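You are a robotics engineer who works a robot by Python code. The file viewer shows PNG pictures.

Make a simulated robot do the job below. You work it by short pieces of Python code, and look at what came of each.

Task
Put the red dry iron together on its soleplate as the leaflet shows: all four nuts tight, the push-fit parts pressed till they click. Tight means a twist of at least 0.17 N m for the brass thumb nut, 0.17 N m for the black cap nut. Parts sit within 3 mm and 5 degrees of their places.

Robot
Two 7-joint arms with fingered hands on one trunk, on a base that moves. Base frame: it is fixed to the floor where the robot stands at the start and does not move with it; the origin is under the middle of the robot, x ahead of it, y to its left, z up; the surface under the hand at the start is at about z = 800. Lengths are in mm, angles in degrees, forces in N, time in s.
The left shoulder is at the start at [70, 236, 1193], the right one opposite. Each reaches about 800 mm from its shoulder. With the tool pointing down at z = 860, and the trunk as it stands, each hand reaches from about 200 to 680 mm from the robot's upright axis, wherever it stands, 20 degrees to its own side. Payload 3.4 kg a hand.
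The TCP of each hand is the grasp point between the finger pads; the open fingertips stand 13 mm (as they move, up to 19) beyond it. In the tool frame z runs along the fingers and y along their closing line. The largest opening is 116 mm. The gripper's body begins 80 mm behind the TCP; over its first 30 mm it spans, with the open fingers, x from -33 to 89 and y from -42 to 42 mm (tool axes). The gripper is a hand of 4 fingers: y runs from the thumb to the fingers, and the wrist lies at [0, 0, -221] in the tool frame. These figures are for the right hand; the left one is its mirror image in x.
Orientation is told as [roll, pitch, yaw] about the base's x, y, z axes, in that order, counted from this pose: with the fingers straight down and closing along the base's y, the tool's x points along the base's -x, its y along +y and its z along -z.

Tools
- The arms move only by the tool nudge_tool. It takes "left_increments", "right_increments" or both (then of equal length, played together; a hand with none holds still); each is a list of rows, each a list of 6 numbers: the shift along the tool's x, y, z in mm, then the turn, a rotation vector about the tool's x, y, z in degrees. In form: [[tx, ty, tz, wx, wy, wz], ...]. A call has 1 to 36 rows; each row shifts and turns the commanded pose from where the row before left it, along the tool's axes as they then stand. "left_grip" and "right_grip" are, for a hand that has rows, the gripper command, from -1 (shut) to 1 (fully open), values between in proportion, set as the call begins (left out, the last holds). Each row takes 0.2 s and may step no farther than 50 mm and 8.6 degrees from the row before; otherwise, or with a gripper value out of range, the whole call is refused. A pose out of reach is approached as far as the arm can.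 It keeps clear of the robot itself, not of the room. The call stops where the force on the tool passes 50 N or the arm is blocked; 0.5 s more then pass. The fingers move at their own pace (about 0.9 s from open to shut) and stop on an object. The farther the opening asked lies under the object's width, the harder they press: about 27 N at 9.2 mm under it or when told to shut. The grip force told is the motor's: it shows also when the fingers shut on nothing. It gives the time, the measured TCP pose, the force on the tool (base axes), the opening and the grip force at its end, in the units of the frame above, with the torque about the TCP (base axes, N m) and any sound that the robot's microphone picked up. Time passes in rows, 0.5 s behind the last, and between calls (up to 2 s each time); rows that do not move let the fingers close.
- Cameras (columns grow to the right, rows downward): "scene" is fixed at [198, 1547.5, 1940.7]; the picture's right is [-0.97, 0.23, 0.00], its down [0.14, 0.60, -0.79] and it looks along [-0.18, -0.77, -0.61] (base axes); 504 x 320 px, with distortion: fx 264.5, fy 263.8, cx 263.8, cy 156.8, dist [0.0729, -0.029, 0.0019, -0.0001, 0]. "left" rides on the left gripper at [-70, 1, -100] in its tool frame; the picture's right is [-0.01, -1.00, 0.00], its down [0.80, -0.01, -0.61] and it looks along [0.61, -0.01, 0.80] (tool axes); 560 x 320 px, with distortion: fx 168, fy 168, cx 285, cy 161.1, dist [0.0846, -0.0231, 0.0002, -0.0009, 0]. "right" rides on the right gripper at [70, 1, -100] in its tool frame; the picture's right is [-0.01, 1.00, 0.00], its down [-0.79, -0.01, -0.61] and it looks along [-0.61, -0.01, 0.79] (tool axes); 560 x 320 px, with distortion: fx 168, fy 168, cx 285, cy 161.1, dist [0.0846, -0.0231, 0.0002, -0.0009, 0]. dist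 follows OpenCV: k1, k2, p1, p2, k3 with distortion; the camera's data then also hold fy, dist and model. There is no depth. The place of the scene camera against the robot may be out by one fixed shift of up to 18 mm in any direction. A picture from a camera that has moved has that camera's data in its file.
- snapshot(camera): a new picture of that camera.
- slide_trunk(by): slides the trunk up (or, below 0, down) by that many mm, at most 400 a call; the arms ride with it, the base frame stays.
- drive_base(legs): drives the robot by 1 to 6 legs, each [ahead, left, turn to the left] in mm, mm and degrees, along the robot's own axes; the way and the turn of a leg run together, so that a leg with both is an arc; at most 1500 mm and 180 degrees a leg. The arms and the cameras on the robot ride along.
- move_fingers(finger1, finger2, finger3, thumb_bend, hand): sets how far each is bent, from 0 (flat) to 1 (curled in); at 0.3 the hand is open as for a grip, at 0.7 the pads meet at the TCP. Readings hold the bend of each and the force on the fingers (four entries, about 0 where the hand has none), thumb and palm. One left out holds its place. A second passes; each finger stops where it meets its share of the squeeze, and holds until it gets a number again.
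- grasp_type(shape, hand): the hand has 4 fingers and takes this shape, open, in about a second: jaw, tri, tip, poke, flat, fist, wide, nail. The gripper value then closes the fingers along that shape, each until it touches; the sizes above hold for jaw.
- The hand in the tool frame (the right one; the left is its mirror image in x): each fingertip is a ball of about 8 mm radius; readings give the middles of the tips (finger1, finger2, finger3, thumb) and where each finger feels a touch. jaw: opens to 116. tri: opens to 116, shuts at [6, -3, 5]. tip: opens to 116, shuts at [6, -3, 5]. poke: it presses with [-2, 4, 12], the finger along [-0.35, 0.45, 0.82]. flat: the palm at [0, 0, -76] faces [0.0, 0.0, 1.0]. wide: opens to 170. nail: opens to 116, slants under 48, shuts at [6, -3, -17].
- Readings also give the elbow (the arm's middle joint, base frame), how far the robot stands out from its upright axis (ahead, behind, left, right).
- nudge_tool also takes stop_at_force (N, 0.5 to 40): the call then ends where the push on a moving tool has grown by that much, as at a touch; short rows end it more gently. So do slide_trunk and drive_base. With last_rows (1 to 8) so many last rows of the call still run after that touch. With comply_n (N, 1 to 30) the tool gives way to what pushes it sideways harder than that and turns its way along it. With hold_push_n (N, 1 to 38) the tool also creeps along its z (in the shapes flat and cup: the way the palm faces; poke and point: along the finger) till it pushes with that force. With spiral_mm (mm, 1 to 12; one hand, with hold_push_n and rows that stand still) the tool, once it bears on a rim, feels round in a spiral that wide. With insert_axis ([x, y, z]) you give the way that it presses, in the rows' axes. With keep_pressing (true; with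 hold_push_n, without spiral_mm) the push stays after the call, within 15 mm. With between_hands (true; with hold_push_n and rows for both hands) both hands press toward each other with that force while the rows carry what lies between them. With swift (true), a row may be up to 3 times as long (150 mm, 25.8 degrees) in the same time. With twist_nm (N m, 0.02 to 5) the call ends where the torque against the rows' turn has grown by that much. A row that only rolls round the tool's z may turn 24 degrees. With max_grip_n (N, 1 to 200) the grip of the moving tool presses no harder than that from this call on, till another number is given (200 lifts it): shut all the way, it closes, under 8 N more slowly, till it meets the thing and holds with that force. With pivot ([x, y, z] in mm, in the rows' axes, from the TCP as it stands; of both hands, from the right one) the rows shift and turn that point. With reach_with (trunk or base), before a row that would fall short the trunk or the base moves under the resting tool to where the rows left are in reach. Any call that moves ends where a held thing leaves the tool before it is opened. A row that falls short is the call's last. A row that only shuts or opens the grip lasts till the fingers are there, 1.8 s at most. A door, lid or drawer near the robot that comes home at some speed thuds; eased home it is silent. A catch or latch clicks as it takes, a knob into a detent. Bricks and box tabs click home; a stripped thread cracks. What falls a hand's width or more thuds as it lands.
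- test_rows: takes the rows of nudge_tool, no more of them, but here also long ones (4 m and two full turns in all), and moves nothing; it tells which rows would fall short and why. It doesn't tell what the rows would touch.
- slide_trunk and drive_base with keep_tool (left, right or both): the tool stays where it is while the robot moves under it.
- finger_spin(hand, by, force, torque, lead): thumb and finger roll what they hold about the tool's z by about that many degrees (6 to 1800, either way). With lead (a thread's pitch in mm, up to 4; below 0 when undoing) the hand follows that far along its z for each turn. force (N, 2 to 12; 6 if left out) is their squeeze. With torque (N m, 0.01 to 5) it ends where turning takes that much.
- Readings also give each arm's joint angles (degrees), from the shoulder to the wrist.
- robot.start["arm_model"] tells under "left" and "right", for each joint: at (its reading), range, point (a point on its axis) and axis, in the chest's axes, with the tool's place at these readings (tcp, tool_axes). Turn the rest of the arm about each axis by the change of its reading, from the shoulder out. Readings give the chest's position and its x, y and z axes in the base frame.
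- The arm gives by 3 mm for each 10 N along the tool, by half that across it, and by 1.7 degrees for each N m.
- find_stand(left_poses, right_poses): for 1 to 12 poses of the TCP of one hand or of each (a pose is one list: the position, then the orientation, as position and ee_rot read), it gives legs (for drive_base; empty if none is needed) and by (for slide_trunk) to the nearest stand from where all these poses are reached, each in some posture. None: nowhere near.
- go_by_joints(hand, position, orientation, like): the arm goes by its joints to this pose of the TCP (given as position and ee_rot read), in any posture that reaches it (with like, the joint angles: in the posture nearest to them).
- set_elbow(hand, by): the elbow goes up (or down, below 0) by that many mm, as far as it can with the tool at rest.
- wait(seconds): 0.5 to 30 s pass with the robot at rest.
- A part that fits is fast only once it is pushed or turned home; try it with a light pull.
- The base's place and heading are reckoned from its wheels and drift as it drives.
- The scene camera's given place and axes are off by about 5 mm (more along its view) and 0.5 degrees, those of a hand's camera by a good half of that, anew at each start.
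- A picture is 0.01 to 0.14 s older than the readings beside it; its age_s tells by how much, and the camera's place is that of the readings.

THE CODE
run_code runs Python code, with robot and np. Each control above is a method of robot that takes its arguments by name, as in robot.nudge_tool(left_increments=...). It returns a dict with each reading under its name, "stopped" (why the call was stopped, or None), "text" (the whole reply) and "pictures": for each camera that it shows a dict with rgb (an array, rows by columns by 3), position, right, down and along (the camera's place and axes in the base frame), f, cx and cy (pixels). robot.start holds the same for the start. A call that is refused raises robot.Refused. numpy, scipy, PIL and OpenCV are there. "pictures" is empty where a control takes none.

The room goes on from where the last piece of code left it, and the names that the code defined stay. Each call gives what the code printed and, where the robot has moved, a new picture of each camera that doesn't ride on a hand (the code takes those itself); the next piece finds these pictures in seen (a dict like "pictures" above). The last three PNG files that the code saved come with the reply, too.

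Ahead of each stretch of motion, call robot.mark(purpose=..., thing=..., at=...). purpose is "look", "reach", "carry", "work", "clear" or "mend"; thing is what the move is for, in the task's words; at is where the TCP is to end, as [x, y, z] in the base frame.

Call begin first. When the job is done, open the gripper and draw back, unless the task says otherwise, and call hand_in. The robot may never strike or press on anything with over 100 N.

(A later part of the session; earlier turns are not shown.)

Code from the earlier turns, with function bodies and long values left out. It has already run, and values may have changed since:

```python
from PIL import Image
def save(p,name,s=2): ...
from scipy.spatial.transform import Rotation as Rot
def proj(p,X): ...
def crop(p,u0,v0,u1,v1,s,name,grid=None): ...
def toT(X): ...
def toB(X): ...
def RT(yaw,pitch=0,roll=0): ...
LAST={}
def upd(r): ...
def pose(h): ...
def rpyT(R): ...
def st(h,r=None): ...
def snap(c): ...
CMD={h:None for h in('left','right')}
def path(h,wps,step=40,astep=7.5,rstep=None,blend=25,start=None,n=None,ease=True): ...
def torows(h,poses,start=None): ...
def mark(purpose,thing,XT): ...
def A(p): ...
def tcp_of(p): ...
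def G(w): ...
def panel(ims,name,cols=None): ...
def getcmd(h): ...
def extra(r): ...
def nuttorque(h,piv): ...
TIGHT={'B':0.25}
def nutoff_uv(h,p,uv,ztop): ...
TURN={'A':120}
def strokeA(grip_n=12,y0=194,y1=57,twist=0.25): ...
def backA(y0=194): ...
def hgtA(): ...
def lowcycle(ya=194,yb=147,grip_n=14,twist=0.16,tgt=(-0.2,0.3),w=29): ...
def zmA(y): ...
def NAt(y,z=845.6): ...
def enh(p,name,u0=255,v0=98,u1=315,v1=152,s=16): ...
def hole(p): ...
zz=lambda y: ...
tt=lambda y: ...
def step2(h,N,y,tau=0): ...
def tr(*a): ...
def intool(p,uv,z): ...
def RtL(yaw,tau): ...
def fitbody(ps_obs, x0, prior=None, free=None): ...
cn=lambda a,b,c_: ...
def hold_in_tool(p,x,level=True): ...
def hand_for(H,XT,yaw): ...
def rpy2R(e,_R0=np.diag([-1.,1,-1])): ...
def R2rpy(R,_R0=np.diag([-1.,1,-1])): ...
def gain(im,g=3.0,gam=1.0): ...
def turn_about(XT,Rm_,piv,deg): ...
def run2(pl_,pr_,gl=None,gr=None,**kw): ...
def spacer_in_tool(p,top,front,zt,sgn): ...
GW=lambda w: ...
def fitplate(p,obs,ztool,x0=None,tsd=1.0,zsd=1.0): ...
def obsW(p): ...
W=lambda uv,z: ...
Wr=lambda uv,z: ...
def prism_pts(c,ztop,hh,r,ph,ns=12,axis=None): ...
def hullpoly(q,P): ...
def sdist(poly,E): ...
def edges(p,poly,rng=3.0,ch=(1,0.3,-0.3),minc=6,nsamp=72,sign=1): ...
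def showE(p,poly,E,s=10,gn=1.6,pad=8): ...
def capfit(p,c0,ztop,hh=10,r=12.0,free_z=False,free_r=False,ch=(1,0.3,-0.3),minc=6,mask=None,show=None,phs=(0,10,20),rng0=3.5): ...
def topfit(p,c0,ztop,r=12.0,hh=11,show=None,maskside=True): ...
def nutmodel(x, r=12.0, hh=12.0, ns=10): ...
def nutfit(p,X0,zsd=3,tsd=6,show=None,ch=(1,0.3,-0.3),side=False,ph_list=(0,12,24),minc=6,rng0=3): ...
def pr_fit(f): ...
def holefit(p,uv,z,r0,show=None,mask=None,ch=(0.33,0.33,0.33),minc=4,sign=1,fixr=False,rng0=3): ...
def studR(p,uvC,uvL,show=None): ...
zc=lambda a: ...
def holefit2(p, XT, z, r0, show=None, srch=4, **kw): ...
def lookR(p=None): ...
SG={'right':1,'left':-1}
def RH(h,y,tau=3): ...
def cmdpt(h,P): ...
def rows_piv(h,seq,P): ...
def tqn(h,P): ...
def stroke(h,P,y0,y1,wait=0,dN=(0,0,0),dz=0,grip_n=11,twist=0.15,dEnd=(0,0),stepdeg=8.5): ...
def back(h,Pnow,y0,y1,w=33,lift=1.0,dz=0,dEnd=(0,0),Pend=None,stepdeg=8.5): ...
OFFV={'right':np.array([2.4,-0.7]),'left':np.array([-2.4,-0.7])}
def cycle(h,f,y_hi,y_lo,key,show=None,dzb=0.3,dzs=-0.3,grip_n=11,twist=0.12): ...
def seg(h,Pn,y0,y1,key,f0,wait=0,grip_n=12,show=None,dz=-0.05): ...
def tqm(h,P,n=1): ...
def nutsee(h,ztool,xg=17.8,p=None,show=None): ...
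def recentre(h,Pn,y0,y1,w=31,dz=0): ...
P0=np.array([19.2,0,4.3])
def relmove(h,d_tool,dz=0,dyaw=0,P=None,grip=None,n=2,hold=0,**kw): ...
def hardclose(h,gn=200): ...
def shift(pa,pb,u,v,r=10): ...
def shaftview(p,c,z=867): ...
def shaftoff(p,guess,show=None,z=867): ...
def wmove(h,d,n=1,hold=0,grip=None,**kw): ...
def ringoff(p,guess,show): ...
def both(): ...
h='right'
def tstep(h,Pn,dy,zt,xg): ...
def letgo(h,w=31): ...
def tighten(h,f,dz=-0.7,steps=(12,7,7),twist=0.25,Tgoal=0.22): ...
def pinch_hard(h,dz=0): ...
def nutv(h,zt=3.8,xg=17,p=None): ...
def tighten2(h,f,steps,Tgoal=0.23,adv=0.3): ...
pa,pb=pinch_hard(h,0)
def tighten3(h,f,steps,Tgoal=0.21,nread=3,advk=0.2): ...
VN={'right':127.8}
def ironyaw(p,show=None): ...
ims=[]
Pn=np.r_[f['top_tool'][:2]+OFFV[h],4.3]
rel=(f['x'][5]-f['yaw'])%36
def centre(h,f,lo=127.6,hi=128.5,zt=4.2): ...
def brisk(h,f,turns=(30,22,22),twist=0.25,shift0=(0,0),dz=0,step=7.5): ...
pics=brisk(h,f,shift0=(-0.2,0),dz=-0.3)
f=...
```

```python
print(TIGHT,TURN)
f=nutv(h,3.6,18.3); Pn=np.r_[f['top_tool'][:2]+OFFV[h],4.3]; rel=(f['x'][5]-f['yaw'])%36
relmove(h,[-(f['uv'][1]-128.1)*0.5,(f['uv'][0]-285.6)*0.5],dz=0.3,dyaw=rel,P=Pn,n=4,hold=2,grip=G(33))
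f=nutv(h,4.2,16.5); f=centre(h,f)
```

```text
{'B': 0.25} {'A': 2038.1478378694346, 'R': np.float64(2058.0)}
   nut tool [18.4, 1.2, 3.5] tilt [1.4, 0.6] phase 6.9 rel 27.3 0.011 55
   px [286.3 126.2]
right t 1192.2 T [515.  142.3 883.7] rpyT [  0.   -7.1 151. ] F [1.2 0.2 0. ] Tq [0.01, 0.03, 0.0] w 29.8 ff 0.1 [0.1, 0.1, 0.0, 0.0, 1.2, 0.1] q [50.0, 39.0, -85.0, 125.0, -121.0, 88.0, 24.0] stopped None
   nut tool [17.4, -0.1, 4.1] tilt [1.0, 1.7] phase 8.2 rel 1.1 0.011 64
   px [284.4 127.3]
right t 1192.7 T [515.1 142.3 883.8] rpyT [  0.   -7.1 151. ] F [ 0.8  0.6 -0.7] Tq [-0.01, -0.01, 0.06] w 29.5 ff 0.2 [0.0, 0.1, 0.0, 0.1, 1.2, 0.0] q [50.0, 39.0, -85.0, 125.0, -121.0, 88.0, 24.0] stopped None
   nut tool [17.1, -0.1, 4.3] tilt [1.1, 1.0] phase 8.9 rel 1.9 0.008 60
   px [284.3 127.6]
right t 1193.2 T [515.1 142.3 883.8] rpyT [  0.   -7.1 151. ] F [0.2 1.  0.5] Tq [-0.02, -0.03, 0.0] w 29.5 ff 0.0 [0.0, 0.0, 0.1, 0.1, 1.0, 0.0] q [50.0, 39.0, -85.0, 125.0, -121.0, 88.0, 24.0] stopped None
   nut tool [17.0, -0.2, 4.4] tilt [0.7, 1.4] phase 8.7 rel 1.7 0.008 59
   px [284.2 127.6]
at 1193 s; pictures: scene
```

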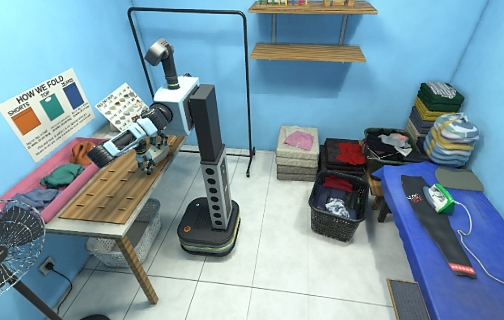

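```python
VN['right']=128.0
pics=brisk(h,f,turns=(15,),twist=0.19,step=3.8,dz=-0.3)
panel([gain(crop(p,246,90,326,170,4,None,10),1.5) for p in pics],'P1.png',6)
for p in pics: f=nutv(h,3.2,17.2,p=p)
```

```text
right t 1199.4 T [518.  146.  884.8] rpyT [  0.2  -7.  136.3] F [-0.2 -0.5  1.4] Tq [-0.04, -0.03, -0.03] w 32.5 ff 0.0 [0.7, 0.0, 0.0, 0.1, 0.7, 0.1] q [47.0, 38.0, -83.0, 125.0, -123.0, 88.0, 38.0] stopped None
('closed', 1196.3, 'v', 126.9, [-2.3, 1.1, 1.2], [31.7, 0.0, 0.0, 0.0, 25.4, 0.0])
(1198.1, 'yaw', 136.3, 'T', 0.028, 'v', 126.1, [-4.2, 1.9, -0.2], [26.6, 0.0, 0.0, 0.0, 27.8, 0.1], None)
   nut tool [17.9, -1.0, 3.6] tilt [1.2, 1.1] phase 8.7 rel 1.8 0.012 60
   px [283.  126.9]
   nut tool [18.6, -1.2, 3.5] tilt [0.8, 1.0] phase 8.8 rel 16.5 0.01 60
   px [282.6 126.1]
   nut tool [17.5, -0.4, 3.6] tilt [1.6, 1.1] phase 7.7 rel 15.5 0.014 70
   px [283.9 127.6]
at 1199 s; pictures: scene, P1.png
```

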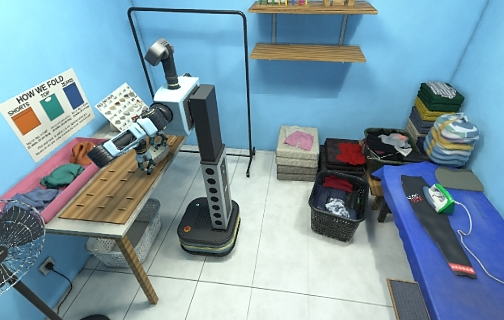

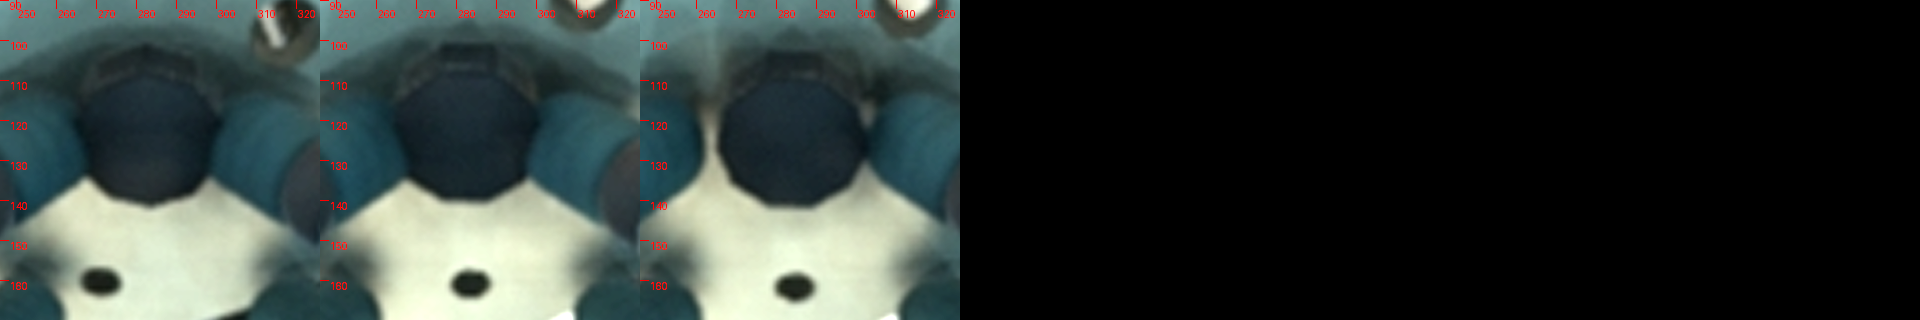

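```python
f=nutv(h,3.6,17.3); Pn=np.r_[f['top_tool'][:2]+OFFV[h],4.3]; rel=(f['x'][5]-f['yaw'])%36
relmove(h,[-(f['uv'][1]-128.1)*0.5,(f['uv'][0]-285.6)*0.5],dz=0.2,dyaw=rel,P=Pn,n=3,hold=2,grip=G(35))
f=nutv(h,4.2,16.5); f=centre(h,f,127.4,128.6)
def quickfit(h,p,f0):
    t,R=tcp_of(p); yaw=rpyT(R)[2]; ph=((f0['x'][5]-f0['yaw'])+yaw)%36
    f=nutfit(p,toT(t+R@f0['top_tool']),ch=(0.3,0.4,0.3),tsd=1.5,zsd=1.0,ph_list=(f0['x'][5]-1,)); f['p']=p; f['yaw']=yaw; f['uv']=proj(A(p),toB(f['x'][:3])); f['rel']=(f['x'][5]-yaw+12)%36-12; return f
def steady(h,f,nmax=14,dgoal=8.0,first=6.0,turngoal=22,Tgoal=0.22):
    pc,Rc=getcmd(h); vn=VN[h]; ph0=f['x'][5]; tot=0; Pn=np.r_[f['top_tool'][:2]+OFFV[h],4.3]; ph=ph0
    for i in range(nmax):
        dy=first-((f['x'][5]-f['yaw']+12)%36-12) if i==0 else float(np.clip(dgoal+1.0-f['rel'],0.3,3.5))
        a_=np.clip((vn-f['uv'][1])*0.22,-0.4,0.4)*SG[h]; dx=Rc@[a_,0,0]; dx[2]=0; poses=[]; n=3
        for k in range(1,n+1):
            Rn_=Rot.from_euler('z',-dy*k/n,degrees=True).as_matrix()@Rc; poses.append((pc+Rc@Pn-Rn_@Pn+dx*k/n,Rn_))
        r=upd(robot.nudge_tool(**{h+'_increments':torows(h,poses,start=(pc,Rc))})); pc,Rc=poses[-1]; T0=nuttorque(h,Pn); extra(r); F=np.array(LAST[h+'_force'])
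        f=quickfit(h,snap(h),f); d=(f['x'][5]-ph+18)%36-18; ph=f['x'][5]; tot-=d
        print(LAST['clock'],'step',round(dy,1),'T',T0,'rel',round(f['rel'],1),'nut turned',round(tot,1),'v',round(f['uv'][1],1),'F',np.round(pose(h)[1].T@F,1).tolist(),LAST[h+'_finger forces'][0],LAST[h+'_finger forces'][4],f['n'],r['stopped'])
        if r['stopped'] or abs(f['uv'][1]-vn)>3 or np.hypot(*F[:2])>8 or tot>turngoal or T0>Tgoal+0.03: break
    CMD[h]=None; return f,tot
pa,pb=pinch_hard(h,-0.3); f=quickfit(h,pb,f); print(f['uv'],f['rel'],f['top_tool'])
if abs(f['uv'][1]-128)<2.2: f,tot=steady(h,f)
letgo(h,36)
```

```text
nut tool [17.4, -0.4, 3.7] tilt [1.2, 1.2] phase 7.5 rel 15.3 0.013 72
   px [283.9 127.6]
right t 1200.6 T [516.5 141.9 883.6] rpyT [  0.2  -7.  151.4] F [-1.9 -0.6  2. ] Tq [-0.04, -0.01, 0.0] w 31.5 ff 0.0 [2.7, 0.0, 0.1, 0.0, 0.3, 0.1] q [50.0, 38.0, -85.0, 124.0, -121.0, 88.0, 23.0] stopped None
   nut tool [16.4, 0.9, 3.8] tilt [1.0, 1.8] phase 8.0 rel 0.7 0.012 71
   px [285.9 128.9]
right t 1201.0 T [516.6 141.9 883.7] rpyT [  0.2  -7.  151.4] F [-0.7  0.1  2.4] Tq [-0.04, 0.02, 0.0] w 31.5 ff 0.0 [2.4, 0.0, 0.1, 0.1, 0.1, 0.0] q [50.0, 38.0, -85.0, 124.0, -121.0, 88.0, 23.0] stopped None
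   nut tool [16.2, 0.9, 3.9] tilt [0.7, 1.3] phase 8.0 rel 0.7 0.015 68
   px [285.9 129.1]
right t 1201.5 T [516.4 141.8 884. ] rpyT [  0.2  -7.  151.4] F [-1.6 -1.2  0.1] Tq [-0.0, -0.02, -0.04] w 31.7 ff 0.0 [1.1, 0.0, 0.1, 0.0, 0.1, 0.0] q [50.0, 38.0, -85.0, 124.0, -121.0, 88.0, 23.0] stopped None
   nut tool [16.5, 0.7, 4.0] tilt [1.2, 1.0] phase 7.4 rel 0.1 0.016 64
   px [285.5 128.6]
right t 1202.1 T [514.5 142.7 883.3] rpyT [  0.2  -7.1 151.4] F [-1.2 -0.7 -0.1] Tq [-0.02, -0.01, 0.03] w 31.7 ff 0.1 [0.8, 0.1, 0.0, 0.0, 0.1, 0.1] q [50.0, 38.0, -85.0, 125.0, -121.0, 88.0, 23.0] stopped None
   nut tool [17.1, 0.2, 4.0] tilt [0.6, 1.2] phase 7.2 rel 36.0 0.014 71
   px [284.8 127.8]
right t 1204.1 T [515.1 142.9 884.2] rpyT [  0.4  -7.1 151.5] F [-1.2  1.5 -0.5] Tq [-0.12, 0.02, 0.03] w 13.6 ff 26.7 [29.4, 0.1, 0.0, 0.0, 29.2, 0.1] q [50.0, 38.0, -85.0, 124.0, -121.0, 88.0, 23.0] stopped None
right t 1205.2 T [515.1 142.8 884.3] rpyT [  0.4  -7.  151.4] F [-1.4  1.6  0.1] Tq [-0.03, -0.0, 0.0] w 17.6 ff 28.8 [27.3, 0.1, 0.0, 0.0, 30.2, 0.1] q [50.0, 38.0, -85.0, 125.0, -121.0, 88.0, 23.0] stopped None
[0.65, 0.58, 0.57, 0.63] [[18.7, 16.0, 3.9], [-18.9, 25.7, 5.4], [-19.2, -26.2, 4.7], [18.3, -15.6, 3.8]]
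[285.7 127.5] 1.0697320266624217 [17.6  0.8  3.5]
1206.7 step 4.9 T 0.115 rel 5.0 nut turned 0.6 v 127.9 F [-0.4, 1.4, 1.2] 27.2 29.3 65 None
1207.9 step 3.5 T 0.192 rel 7.7 nut turned 1.3 v 127.4 F [-2.1, 3.4, 0.1] 26.5 29.6 61 None
1209.0 step 1.3 T 0.101 rel 10.0 nut turned 0.6 v 125.7 F [-2.7, 2.3, -0.2] 26.1 28.5 64 None
1209.9 step 0.3 T 0.021 rel 10.9 nut turned -0.2 v 125.3 F [-5.0, 2.3, 1.2] 26.1 28.3 61 None
1211.2 step 0.3 T 0.009 rel 10.8 nut turned 0.5 v 124.2 F [-6.6, 1.1, -1.5] 22.8 22.1 57 None
right t 1212.8 T [516.9 144.4 884.8] rpyT [ -0.1  -7.2 141. ] F [ 0.8  0.1 -0.1] Tq [-0.02, -0.01, 0.02] w 30.8 ff 0.0 [0.3, 0.0, 0.0, 0.0, 0.5, 0.1] q [48.0, 39.0, -84.0, 125.0, -122.0, 88.0, 33.0] stopped None
at 1213 s; pictures: scene
```

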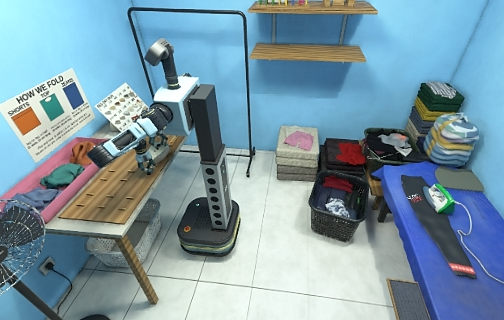

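```python
f=nutv(h,3.6,19.0); Pn=np.r_[f['top_tool'][:2]+OFFV[h],4.3]; rel=(f['x'][5]-f['yaw'])%36
r=upd(robot.nudge_tool(right_increments=[[0]*6],right_grip=G(38))); extra(r)
relmove(h,[-(f['uv'][1]-128.1)*0.4,(f['uv'][0]-285.6)*0.5],dz=0.2,dyaw=rel,P=Pn,n=2,hold=2)
f=nutv(h,4.2,16.5); f=centre(h,f,127.4,128.7); print(LAST['right_fingertips'])
```

```text
nut tool [17.3, 1.4, 3.8] tilt [2.0, -0.0] phase 7.6 rel 10.5 0.012 64
   px [286.6 127.7]
right t 1214.9 T [515.1 142.1 884.8] rpyT [  0.   -7.  151.6] F [-0.1 -0.4  2. ] Tq [0.01, -0.03, 0.0] w 38.4 ff 0.1 [0.1, 0.0, 0.1, 0.0, 0.1, 0.0] q [50.0, 38.0, -85.0, 125.0, -121.0, 88.0, 23.0] stopped None
   nut tool [17.0, 1.4, 4.4] tilt [1.1, 1.0] phase 7.4 rel 35.8 0.012 72
   px [286.7 127.7]
[[18.5, 27.5, 5.2], [-18.1, 26.9, 4.5], [-18.8, -27.5, 4.4], [17.9, -27.0, 5.5]]
at 1215 s; pictures: scene
```

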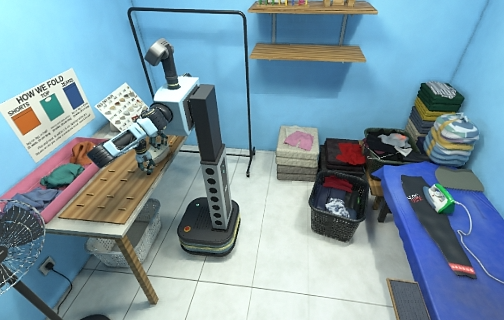

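```python
Rt=pose(h)[1]; d=(Rt.T@[0,0,-0.3]).tolist()
r=upd(robot.nudge_tool(right_increments=[d+[0,0,0]]+[[0]*6]*7,right_grip=-1,max_grip_n=200)); extra(r); st(h)
if min(LAST[h+'_finger forces'][0],LAST[h+'_finger forces'][4])<19: r=upd(robot.wait(seconds=0.6)); st(h)
r=upd(robot.move_fingers(finger2=0.55,finger3=0.55,thumb_bend=0.85,hand=h)); extra(r); st(h); f=quickfit(h,snap(h),f); print(f['uv'],f['rel'],f['top_tool'],LAST['right_fingertips'])
if abs(f['uv'][1]-128.3)<2.4:
    pc,Rc=getcmd(h); y0=rpyT(Rc)[2]; N0_=toT(pc+Rc@P0); dx=toT(Rc@[(129.0-f['uv'][1])*0.72*0.7,0,0]); dx[2]=-1.2
    seq=[(N0_+dx*k/3,Rc@Rot.from_euler('y',4.5*k/3,degrees=True).as_matrix()) for k in (1,2,3)]
    r=upd(robot.nudge_tool(right_increments=rows_piv(h,seq,P0))); CMD[h]=None; extra(r); st(h); f=quickfit(h,snap(h),f); print(f['uv'],f['rel'],f['top_tool'],LAST['right_fingertips'])
gain(crop(f['p'],226,80,346,200,5,None,10),1.5).save('P1.png')
```

```text
right t 1219.5 T [516.1 142.1 883.1] rpyT [  0.1  -7.1 151.6] F [-0.8  1.8  1.5] Tq [-0.09, -0.0, 0.0] w 13.4 ff 27.1 [31.4, 0.0, 0.1, 0.1, 30.2, 0.0] q [50.0, 38.0, -85.0, 125.0, -121.0, 88.0, 23.0] stopped None
right t 1220.5 T [514.8 142.5 885.6] rpyT [ -0.6  -6.9 151.5] F [-3.4 -1.6  8. ] Tq [0.16, -0.29, -0.08] w 18.0 ff 20.9 [21.5, 0.0, 0.0, 0.0, 19.8, 0.0] q [50.0, 39.0, -85.0, 125.0, -121.0, 88.0, 23.0] stopped None
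[284.5 125.2] -0.3166862431695563 [18.1  0.   5.8] [[19.1, 15.9, 4.0], [-19.8, 25.2, 4.7], [-19.8, -25.0, 5.0], [18.1, -17.0, 6.9]]
at 1221 s; pictures: scene, P1.png
```

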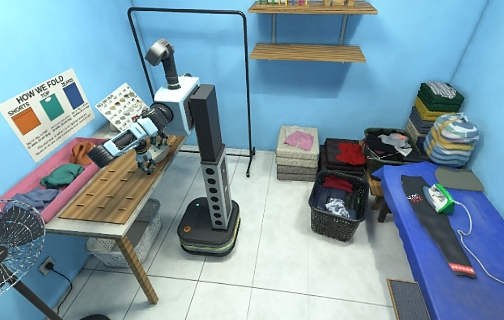

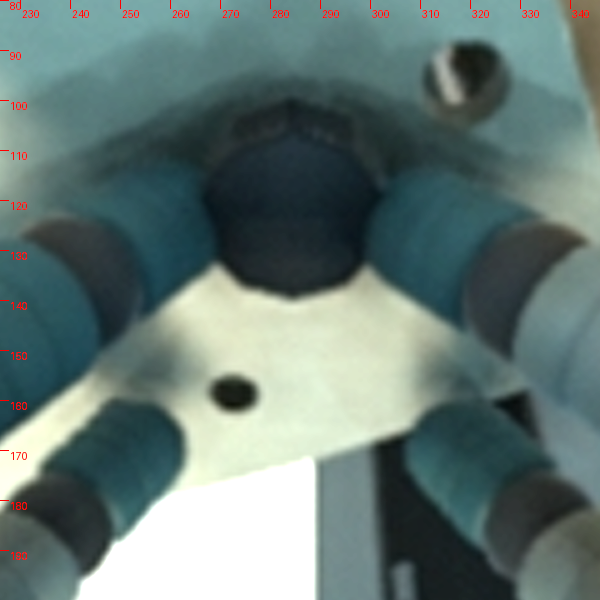

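```python
r=upd(robot.nudge_tool(right_increments=[[0]*6]*3,right_grip=G(42))); extra(r); st(h)
f=nutv(h,4.2,17.5); f=centre(h,f,127.5,128.7); print(LAST['right_fingertips'])
```

```text
right t 1222.4 T [516.  142.  885.2] rpyT [ -0.1  -7.1 151.6] F [ 0.2 -0.7  4.6] Tq [-0.04, -0.08, -0.02] w 43.4 ff 0.0 [1.9, 0.0, 0.0, 0.0, 2.8, 0.0] q [50.0, 38.0, -85.0, 125.0, -121.0, 88.0, 23.0] stopped None
   nut tool [16.8, 0.6, 3.8] tilt [1.0, 0.9] phase 7.2 rel 35.7 0.017 70
   px [285.5 128.4]
[[19.8, 30.9, 4.6], [-19.2, 29.5, 4.3], [-18.5, -27.6, 5.3], [17.5, -31.2, 5.9]]
at 1222 s; pictures: scene
```

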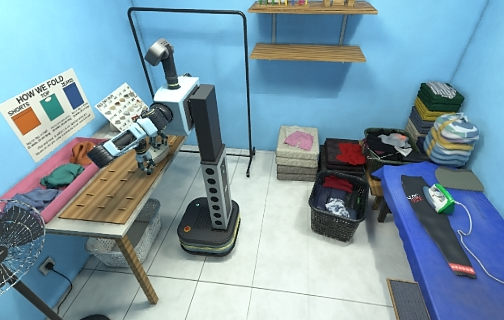

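```python
def pinch2(h,f,dz=0.3,dtau=4.0,down=1.0):
    Rt=pose(h)[1]; d=(Rt.T@[0,0,dz]).tolist()
    r=upd(robot.nudge_tool(**{h+'_increments':[d+[0,0,0]]+[[0]*6]*7,h+'_grip':-1},max_grip_n=200)); extra(r); st(h)
    for i in range(2):
        if min(LAST[h+'_finger forces'][0],LAST[h+'_finger forces'][4])<19: r=upd(robot.wait(seconds=0.6)); st(h)
    r=upd(robot.move_fingers(finger2=0.55,finger3=0.55,hand=h)); extra(r); st(h); f=quickfit(h,snap(h),f); print(f['uv'],round(f['rel'],1),f['top_tool'])
    if abs(f['uv'][1]-VN[h])<2.8:
        P=np.array([19.2*SG[h],0,4.3]); pc,Rc=getcmd(h); N0_=toT(pc+Rc@P); dx=toT(Rc@[(VN[h]-f['uv'][1])*0.72*0.7*SG[h],0,0]); dx[2]=-down
        seq=[(N0_+dx*k/3,Rc@Rot.from_euler('y',SG[h]*dtau*k/3,degrees=True).as_matrix()) for k in (1,2,3)]
        r=upd(robot.nudge_tool(**{h+'_increments':rows_piv(h,seq,P)})); CMD[h]=None; extra(r); st(h); f=quickfit(h,snap(h),f); print(f['uv'],round(f['rel'],1),f['top_tool'],LAST[h+'_fingertips'])
    return f
VN['right']=128.8
f=pinch2(h,f)
gain(crop(f['p'],226,80,346,200,5,None,10),1.5).save('P1.png')
```

```text
right t 1224.7 T [515.9 141.7 884.4] rpyT [  0.1  -7.3 151.6] F [-0.8  3.  -0.1] Tq [-0.08, 0.04, 0.0] w 13.4 ff 27.3 [29.0, 0.1, 0.0, 0.0, 28.3, 0.0] q [50.0, 38.0, -85.0, 125.0, -121.0, 88.0, 23.0] stopped None
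right t 1225.8 T [515.8 141.4 884.4] rpyT [  0.   -7.3 151.6] F [-1.6  2.2  0.2] Tq [0.02, 0.02, -0.01] w 17.6 ff 28.5 [27.1, 0.1, 0.0, 0.0, 29.1, 0.1] q [50.0, 38.0, -85.0, 125.0, -121.0, 88.0, 23.0] stopped None
[285.9 128. ] -1.4 [17.3  0.9  3.4]
right t 1226.9 T [515.1 143.  881.1] rpyT [ -0.1  -3.2 151.6] F [-2.9  2.2  0. ] Tq [-0.05, 0.05, 0.04] w 17.1 ff 29.9 [30.0, 0.0, 0.0, 0.0, 29.3, 0.0] q [50.0, 37.0, -87.0, 126.0, -126.0, 90.0, 26.0] stopped None
[285.4 127.7] 0.1 [18.1  0.6  2.1] [[18.8, 15.5, 3.9], [-19.0, 27.8, 4.9], [-18.6, -24.3, 5.1], [17.9, -15.3, 4.2]]
at 1227 s; pictures: scene, P1.png
```

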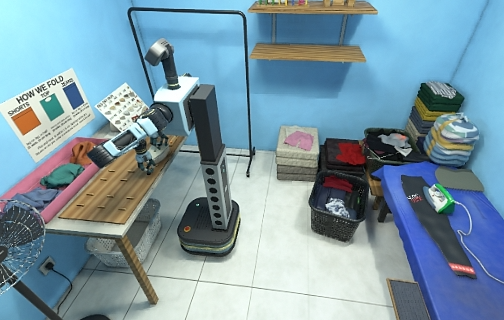

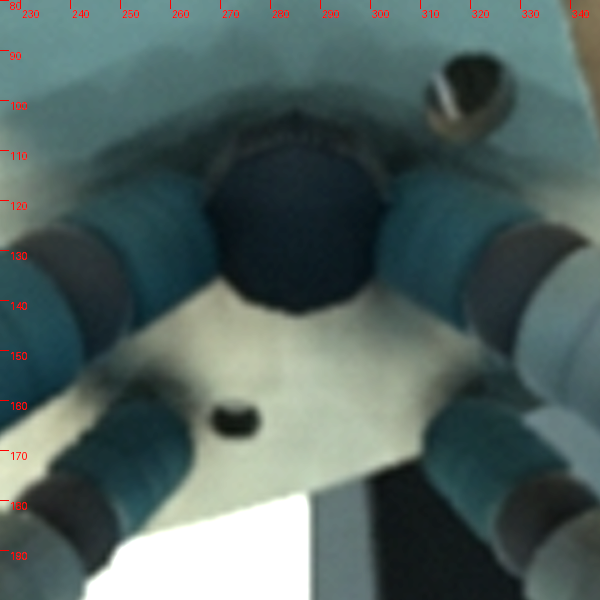

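```python
VN['right']=129.3
f,tot=steady(h,f,nmax=12,dgoal=6.0,first=4.0,turngoal=24,Tgoal=0.22)
if abs(f['uv'][1]-VN[h])>2.2 or LAST['stopped']: letgo(h,38)
```

```text
1228.1 step 3.9 T 0.113 rel 3.7 nut turned 0.1 v 128.7 F [-2.4, -0.3, -0.8] 27.9 31.3 56 None
1229.3 step 3.3 T 0.139 rel 6.3 nut turned 0.7 v 128.2 F [-2.1, 0.5, -10.5] 24.8 28.9 54 None
1230.7 step 0.7 T 0.061 rel 7.1 nut turned 0.8 v 128.8 F [-2.0, 0.6, -0.5] 32.5 31.0 55 None
1231.6 step 0.3 T 0.095 rel 7.4 nut turned 0.7 v 129.0 F [-2.1, 1.4, -3.2] 32.6 32.8 58 None
1232.5 step 0.3 T 0.095 rel 8.0 nut turned 0.5 v 129.3 F [-0.7, 0.3, -0.8] 32.4 31.3 57 None
1233.1 step 0.3 T 0.098 rel 7.4 nut turned 1.2 v 129.3 F [-2.0, 2.0, -0.4] 32.4 30.1 58 None
1234.0 step 0.3 T 0.142 rel 8.3 nut turned 0.6 v 129.3 F [-1.7, 0.7, -1.1] 30.9 32.8 51 None
1235.2 step 0.3 T 0.123 rel 8.3 nut turned 1.0 v 129.3 F [-1.2, 1.2, -2.9] 32.3 35.5 58 None
1236.0 step 0.3 T 0.13 rel 9.2 nut turned 0.4 v 129.5 F [-1.7, 0.0, -0.7] 29.6 33.9 53 None
1236.7 step 0.3 T 0.129 rel 9.9 nut turned -0.1 v 129.4 F [-0.5, 0.5, -1.6] 31.0 35.7 58 None
1237.5 step 0.3 T 0.153 rel 9.7 nut turned 0.3 v 129.3 F [-0.5, -1.4, -1.4] 28.1 34.6 60 None
1238.2 step 0.3 T 0.14 rel 9.2 nut turned 1.0 v 129.5 F [-1.8, -2.6, -1.6] 28.0 34.9 53 None
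at 1238 s; pictures: scene
```

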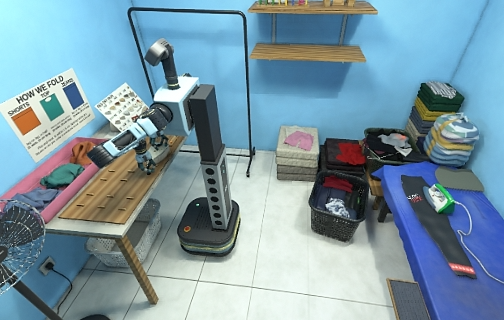

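```python
def pull(h,f,dy,n,twist,hold=2):
    pc,Rc=getcmd(h); Pn=np.r_[f['top_tool'][:2]+OFFV[h],4.3]; poses=[]
    for k in range(1,n+1):
        Rn_=Rot.from_euler('z',-dy*k/n,degrees=True).as_matrix()@Rc; poses.append((pc+Rc@Pn-Rn_@Pn,Rn_))
    poses+=[(poses[-1][0],Rot.from_euler('z',-0.15*(k+1)*np.sign(dy),degrees=True).as_matrix()@poses[-1][1]) for k in range(hold)]
    kw={} if twist is None else dict(twist_nm=twist)
    r=upd(robot.nudge_tool(**{h+'_increments':torows(h,poses,start=(pc,Rc))},**kw)); CMD[h]=None; T0=nuttorque(h,Pn); extra(r); F=np.array(LAST[h+'_force'])
    f2=quickfit(h,snap(h),f)
    print(LAST['clock'],'pull',dy,'T',T0,'rel',round(f2['rel'],1),'phase',round(f2['x'][5],1),'v',round(f2['uv'][1],1),'F',np.round(pose(h)[1].T@F,1).tolist(),LAST[h+'_finger forces'][0],LAST[h+'_finger forces'][4],r['stopped'])
    return f2
print('phase',f['x'][5]); f=pull(h,f,5,1,0.07,hold=3)
if abs(f['uv'][1]-VN[h])>2.5: letgo(h,38)
```

```text
phase 6.673088268010547
1239.1 pull 5 T 0.174 rel 15.6 phase 7.8 v 128.5 F [-3.1, -0.8, -0.2] 26.2 32.3 None
at 1239 s; pictures: scene
```

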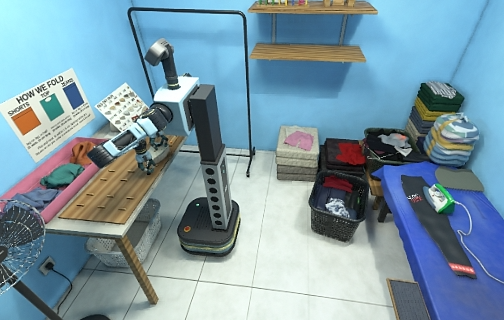

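```python
Pn=np.r_[f['top_tool'][:2]+OFFV[h],4.3]; Ts=[]
for j in range(3): r=upd(robot.wait(seconds=0.5)); extra(r); Ts.append(nuttorque(h,Pn))
f=quickfit(h,snap(h),f); print(Ts,f['uv'],f['rel'],f['x'][5],LAST['right_finger forces'],toT(LAST['right_mean force']))
if abs(f['uv'][1]-VN[h])>2.5: letgo(h,38)
gain(crop(f['p'],226,80,346,200,5,None,10),1.5).save('P1.png')
```

```text
[0.16, 0.13, 0.038] [284.4 127.8] 15.516009832379922 7.383748513377008 [24.3, 0.0, 0.1, 0.1, 31.9, 0.0] [-1.8  3.4  1.6]
at 1241 s; pictures: scene, P1.png
```

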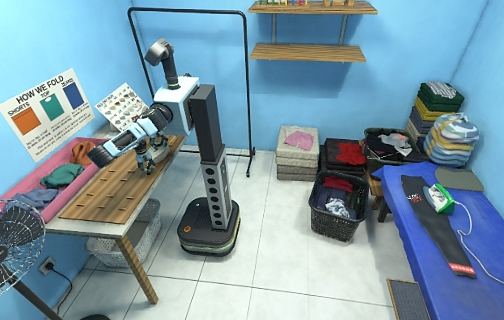

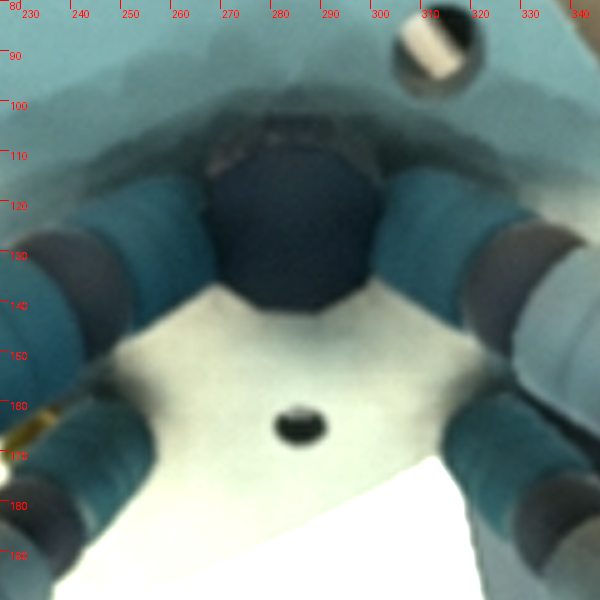

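```python
TIGHT['R']=0.2
mark('clear','black cap nut',[528,105,912])
r=upd(robot.nudge_tool(right_increments=[[0]*6]*2,right_grip=G(40))); extra(r); st('right')
pc,Rc=getcmd('right'); CMD['right']=None
pl=snap('left'); 
Rr_=RT(95); p1=pc+[0,0,7]; p2=pc+[0,0,16]
pr_=[(pc+[0,0,2.5],Rc),(p1,Rc),(p2,Rc)]+path('right',[([528,118,915],Rr_)],start=(p2,Rc))
pcl,Rcl=getcmd('left'); pl_=[(pcl+toB([2,5,-4])*min(1,k/5),Rcl) for k in range(1,len(pr_)+1)]
a=dict(left_increments=torows('left',pl_,start=(pcl,Rcl)),right_increments=torows('right',pr_,start=(pc,Rc)))
tx=robot.test_rows(**a)['text']; assert tx.startswith('every row'),tx
r=upd(robot.nudge_tool(**a,left_grip=G(36))); CMD['left']=None; st('left'); st('right'); extra(r)
ims=[]; p=snap('right'); o=ringoff(p,[530,194],ims); pL=snap('left'); ims.append(gain(crop(pL,246,65,326,145,5.25,None,10),1.6)); panel(ims,'P1.png',2); save(p,'r.png',3); pRn=p
```

```text
right t 1242.3 T [518.7 143.6 882.3] rpyT [ -0.1  -2.9 135.6] F [-0.9  0.4  3.4] Tq [0.01, -0.1, 0.01] w 34.2 ff 0.0 [0.9, 0.0, 0.0, 0.0, 2.9, 0.0] q [48.0, 37.0, -86.0, 126.0, -127.0, 90.0, 41.0] stopped None
left t 1245.0 T [501.  369.7 853.7] rpyT [  0.    3.1 -45. ] F [-0.4  0.   0.6] Tq [-0.0, -0.02, 0.01] w 35.4 ff 0.2 [0.0, 0.0, 0.1, 0.0, 0.1, 0.0] q [67.0, 51.0, -111.0, 132.0, -126.0, 75.0, -46.0] stopped None
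right t 1245.0 T [526.7 118.5 917.4] rpyT [ 0.1 -0.1 95.1] F [0.1 0.  0.4] Tq [0.01, 0.0, -0.03] w 39.5 ff 0.1 [0.0, 0.0, 0.1, 0.0, 0.0, 0.1] q [44.0, 41.0, -76.0, 132.0, -127.0, 98.0, 79.0] stopped None
hole [531.9 196.    6.7] shaft off -0.6 -0.3
at 1245 s; pictures: scene, P1.png, r.png
```

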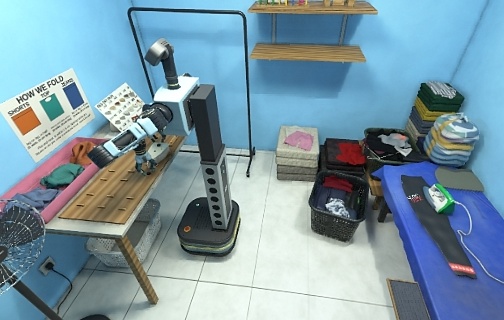

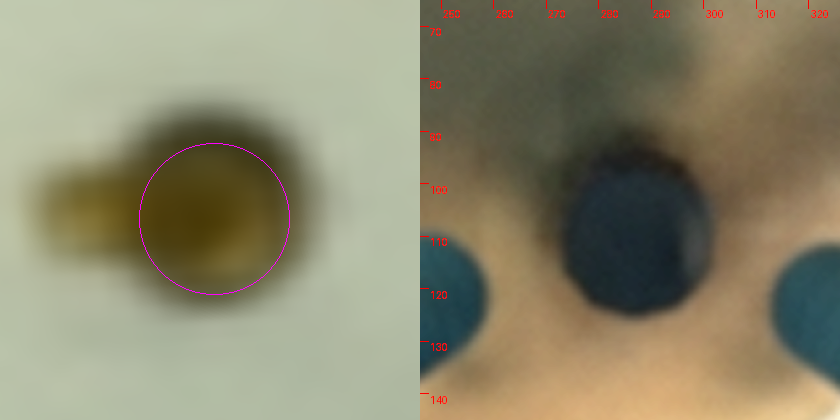

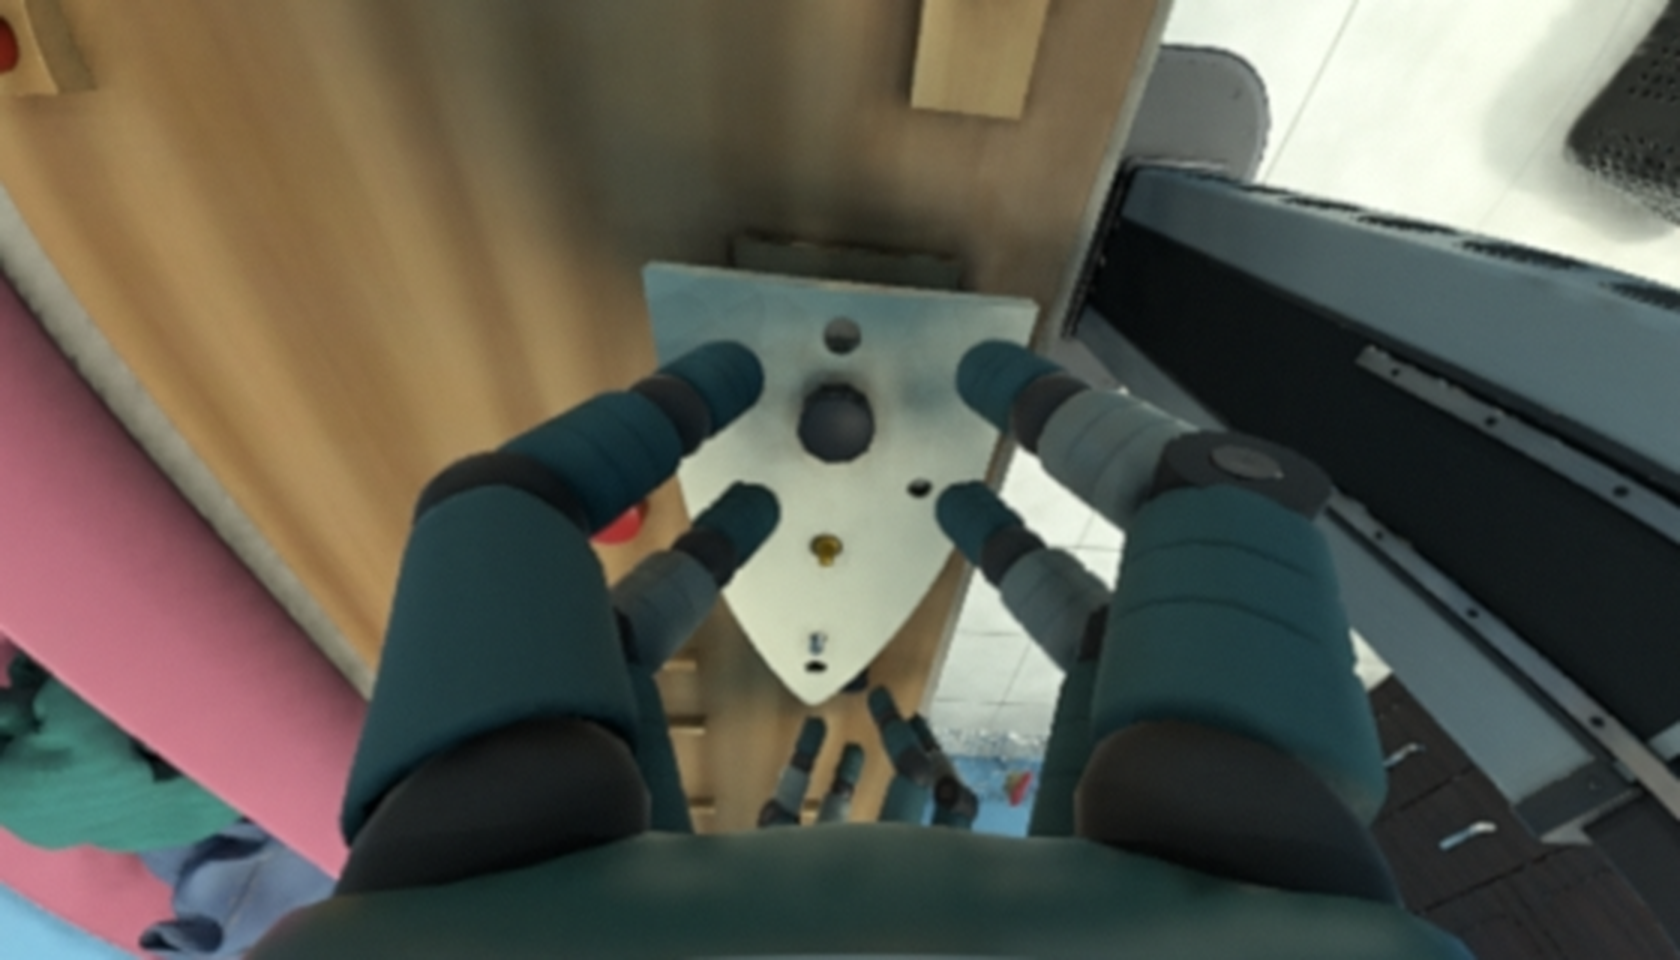

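```python
import inspect
pS=snap('scene'); pL=snap('left'); pR=snap('right')
Image.fromarray(pS['rgb']).resize((1512,960),Image.LANCZOS).save('s.png')
Image.fromarray(pL['rgb']).resize((1680,960),Image.LANCZOS).save('l.png')
Image.fromarray(pR['rgb']).resize((1680,960),Image.LANCZOS).save('r.png')
st('left'); st('right')
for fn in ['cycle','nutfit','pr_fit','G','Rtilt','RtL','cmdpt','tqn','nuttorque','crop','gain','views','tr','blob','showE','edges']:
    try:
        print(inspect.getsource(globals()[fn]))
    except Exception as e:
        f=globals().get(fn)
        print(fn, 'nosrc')
```

```text
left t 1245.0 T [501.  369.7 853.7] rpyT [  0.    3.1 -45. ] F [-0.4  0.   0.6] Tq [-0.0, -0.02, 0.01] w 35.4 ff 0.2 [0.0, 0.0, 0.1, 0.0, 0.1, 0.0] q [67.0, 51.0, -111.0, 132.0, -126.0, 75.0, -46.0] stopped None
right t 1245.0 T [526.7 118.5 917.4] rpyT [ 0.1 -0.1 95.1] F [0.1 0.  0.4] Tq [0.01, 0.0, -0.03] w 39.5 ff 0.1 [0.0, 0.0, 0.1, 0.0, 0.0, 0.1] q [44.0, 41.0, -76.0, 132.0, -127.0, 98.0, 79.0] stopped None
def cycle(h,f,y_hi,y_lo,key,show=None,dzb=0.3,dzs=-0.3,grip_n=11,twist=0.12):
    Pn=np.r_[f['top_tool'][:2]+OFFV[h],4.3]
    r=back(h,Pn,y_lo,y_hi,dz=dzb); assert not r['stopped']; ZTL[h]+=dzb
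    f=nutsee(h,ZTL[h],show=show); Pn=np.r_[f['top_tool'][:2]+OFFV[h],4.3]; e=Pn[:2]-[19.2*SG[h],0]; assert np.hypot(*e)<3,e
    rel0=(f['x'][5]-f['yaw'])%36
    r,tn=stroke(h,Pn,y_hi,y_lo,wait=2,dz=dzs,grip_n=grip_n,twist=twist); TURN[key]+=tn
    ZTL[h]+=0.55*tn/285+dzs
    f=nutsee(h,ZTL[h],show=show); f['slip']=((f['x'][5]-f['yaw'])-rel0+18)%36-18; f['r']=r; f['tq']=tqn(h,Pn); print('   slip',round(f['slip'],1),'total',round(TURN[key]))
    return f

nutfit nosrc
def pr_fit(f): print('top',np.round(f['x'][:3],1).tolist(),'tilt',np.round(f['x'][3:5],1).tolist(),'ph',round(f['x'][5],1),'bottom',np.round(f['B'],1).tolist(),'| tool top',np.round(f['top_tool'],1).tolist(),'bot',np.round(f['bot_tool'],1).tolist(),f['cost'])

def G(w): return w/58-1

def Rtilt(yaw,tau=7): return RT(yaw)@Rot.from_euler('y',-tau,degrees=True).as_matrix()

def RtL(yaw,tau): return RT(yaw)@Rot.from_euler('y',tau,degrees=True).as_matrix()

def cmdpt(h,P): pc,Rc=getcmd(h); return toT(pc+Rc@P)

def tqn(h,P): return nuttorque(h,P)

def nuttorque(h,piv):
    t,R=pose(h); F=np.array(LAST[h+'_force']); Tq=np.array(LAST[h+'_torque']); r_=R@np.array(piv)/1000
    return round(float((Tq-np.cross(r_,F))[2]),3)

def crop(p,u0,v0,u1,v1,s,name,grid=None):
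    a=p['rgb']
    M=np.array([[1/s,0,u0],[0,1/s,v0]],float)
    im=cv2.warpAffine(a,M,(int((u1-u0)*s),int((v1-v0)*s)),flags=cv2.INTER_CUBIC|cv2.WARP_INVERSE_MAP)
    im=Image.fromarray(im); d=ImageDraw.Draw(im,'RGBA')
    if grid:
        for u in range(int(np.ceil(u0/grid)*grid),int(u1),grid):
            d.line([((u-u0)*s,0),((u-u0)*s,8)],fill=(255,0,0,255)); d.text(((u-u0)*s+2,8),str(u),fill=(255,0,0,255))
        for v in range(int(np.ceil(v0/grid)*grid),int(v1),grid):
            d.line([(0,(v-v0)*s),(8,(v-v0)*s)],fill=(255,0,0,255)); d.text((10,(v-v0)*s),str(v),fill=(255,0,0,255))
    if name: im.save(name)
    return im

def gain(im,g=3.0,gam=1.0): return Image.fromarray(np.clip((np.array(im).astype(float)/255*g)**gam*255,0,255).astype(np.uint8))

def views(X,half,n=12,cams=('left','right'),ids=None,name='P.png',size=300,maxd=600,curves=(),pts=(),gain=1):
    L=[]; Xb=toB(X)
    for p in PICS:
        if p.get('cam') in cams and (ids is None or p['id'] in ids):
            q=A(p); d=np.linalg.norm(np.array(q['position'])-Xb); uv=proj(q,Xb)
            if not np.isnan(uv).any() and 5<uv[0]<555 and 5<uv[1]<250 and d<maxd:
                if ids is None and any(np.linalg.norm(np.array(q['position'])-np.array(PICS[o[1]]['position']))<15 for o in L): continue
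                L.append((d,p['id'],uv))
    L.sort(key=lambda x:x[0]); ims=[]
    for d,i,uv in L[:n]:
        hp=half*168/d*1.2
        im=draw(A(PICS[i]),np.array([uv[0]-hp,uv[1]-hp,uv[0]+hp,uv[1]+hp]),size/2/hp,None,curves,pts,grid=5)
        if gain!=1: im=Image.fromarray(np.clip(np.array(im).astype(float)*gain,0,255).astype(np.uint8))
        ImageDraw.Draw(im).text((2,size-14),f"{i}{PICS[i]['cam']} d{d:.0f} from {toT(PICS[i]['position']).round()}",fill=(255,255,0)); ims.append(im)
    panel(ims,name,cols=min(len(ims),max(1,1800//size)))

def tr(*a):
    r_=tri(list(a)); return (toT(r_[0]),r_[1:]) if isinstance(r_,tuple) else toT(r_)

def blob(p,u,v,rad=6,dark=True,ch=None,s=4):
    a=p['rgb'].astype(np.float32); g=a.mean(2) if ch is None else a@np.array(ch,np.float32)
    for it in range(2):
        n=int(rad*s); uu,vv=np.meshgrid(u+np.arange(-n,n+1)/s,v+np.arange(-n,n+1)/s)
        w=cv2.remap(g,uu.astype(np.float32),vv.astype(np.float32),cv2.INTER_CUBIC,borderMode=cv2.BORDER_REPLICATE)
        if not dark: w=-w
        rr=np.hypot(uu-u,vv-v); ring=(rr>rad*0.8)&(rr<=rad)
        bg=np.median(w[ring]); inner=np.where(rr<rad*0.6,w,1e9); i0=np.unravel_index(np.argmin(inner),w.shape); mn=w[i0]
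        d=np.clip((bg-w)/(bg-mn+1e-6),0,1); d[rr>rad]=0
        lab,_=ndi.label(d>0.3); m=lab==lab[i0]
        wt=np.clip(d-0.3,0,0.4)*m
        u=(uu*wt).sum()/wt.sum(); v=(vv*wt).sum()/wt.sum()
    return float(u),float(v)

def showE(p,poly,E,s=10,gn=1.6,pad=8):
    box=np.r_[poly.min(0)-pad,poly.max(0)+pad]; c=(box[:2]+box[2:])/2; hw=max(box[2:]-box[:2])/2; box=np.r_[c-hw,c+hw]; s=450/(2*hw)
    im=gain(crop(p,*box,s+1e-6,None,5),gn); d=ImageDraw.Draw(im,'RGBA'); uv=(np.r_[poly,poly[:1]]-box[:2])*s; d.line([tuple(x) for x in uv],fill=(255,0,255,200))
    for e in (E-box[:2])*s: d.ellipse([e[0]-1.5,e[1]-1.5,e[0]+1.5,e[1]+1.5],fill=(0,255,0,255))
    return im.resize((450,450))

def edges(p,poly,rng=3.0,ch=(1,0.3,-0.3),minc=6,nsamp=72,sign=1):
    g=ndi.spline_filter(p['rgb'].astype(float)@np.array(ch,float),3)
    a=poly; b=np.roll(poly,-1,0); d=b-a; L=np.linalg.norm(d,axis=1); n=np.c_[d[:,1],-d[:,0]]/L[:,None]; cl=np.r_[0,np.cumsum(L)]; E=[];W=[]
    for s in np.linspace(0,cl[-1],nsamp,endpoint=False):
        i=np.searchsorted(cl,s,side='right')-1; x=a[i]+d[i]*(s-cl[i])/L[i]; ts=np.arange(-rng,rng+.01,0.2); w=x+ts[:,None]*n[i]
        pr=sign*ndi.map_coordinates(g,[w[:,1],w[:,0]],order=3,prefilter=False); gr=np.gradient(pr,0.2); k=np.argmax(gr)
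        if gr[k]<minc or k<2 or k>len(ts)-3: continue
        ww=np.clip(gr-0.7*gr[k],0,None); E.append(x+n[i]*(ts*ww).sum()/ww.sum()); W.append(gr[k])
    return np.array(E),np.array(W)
at 1245 s; pictures: s.png, l.png, r.png
```

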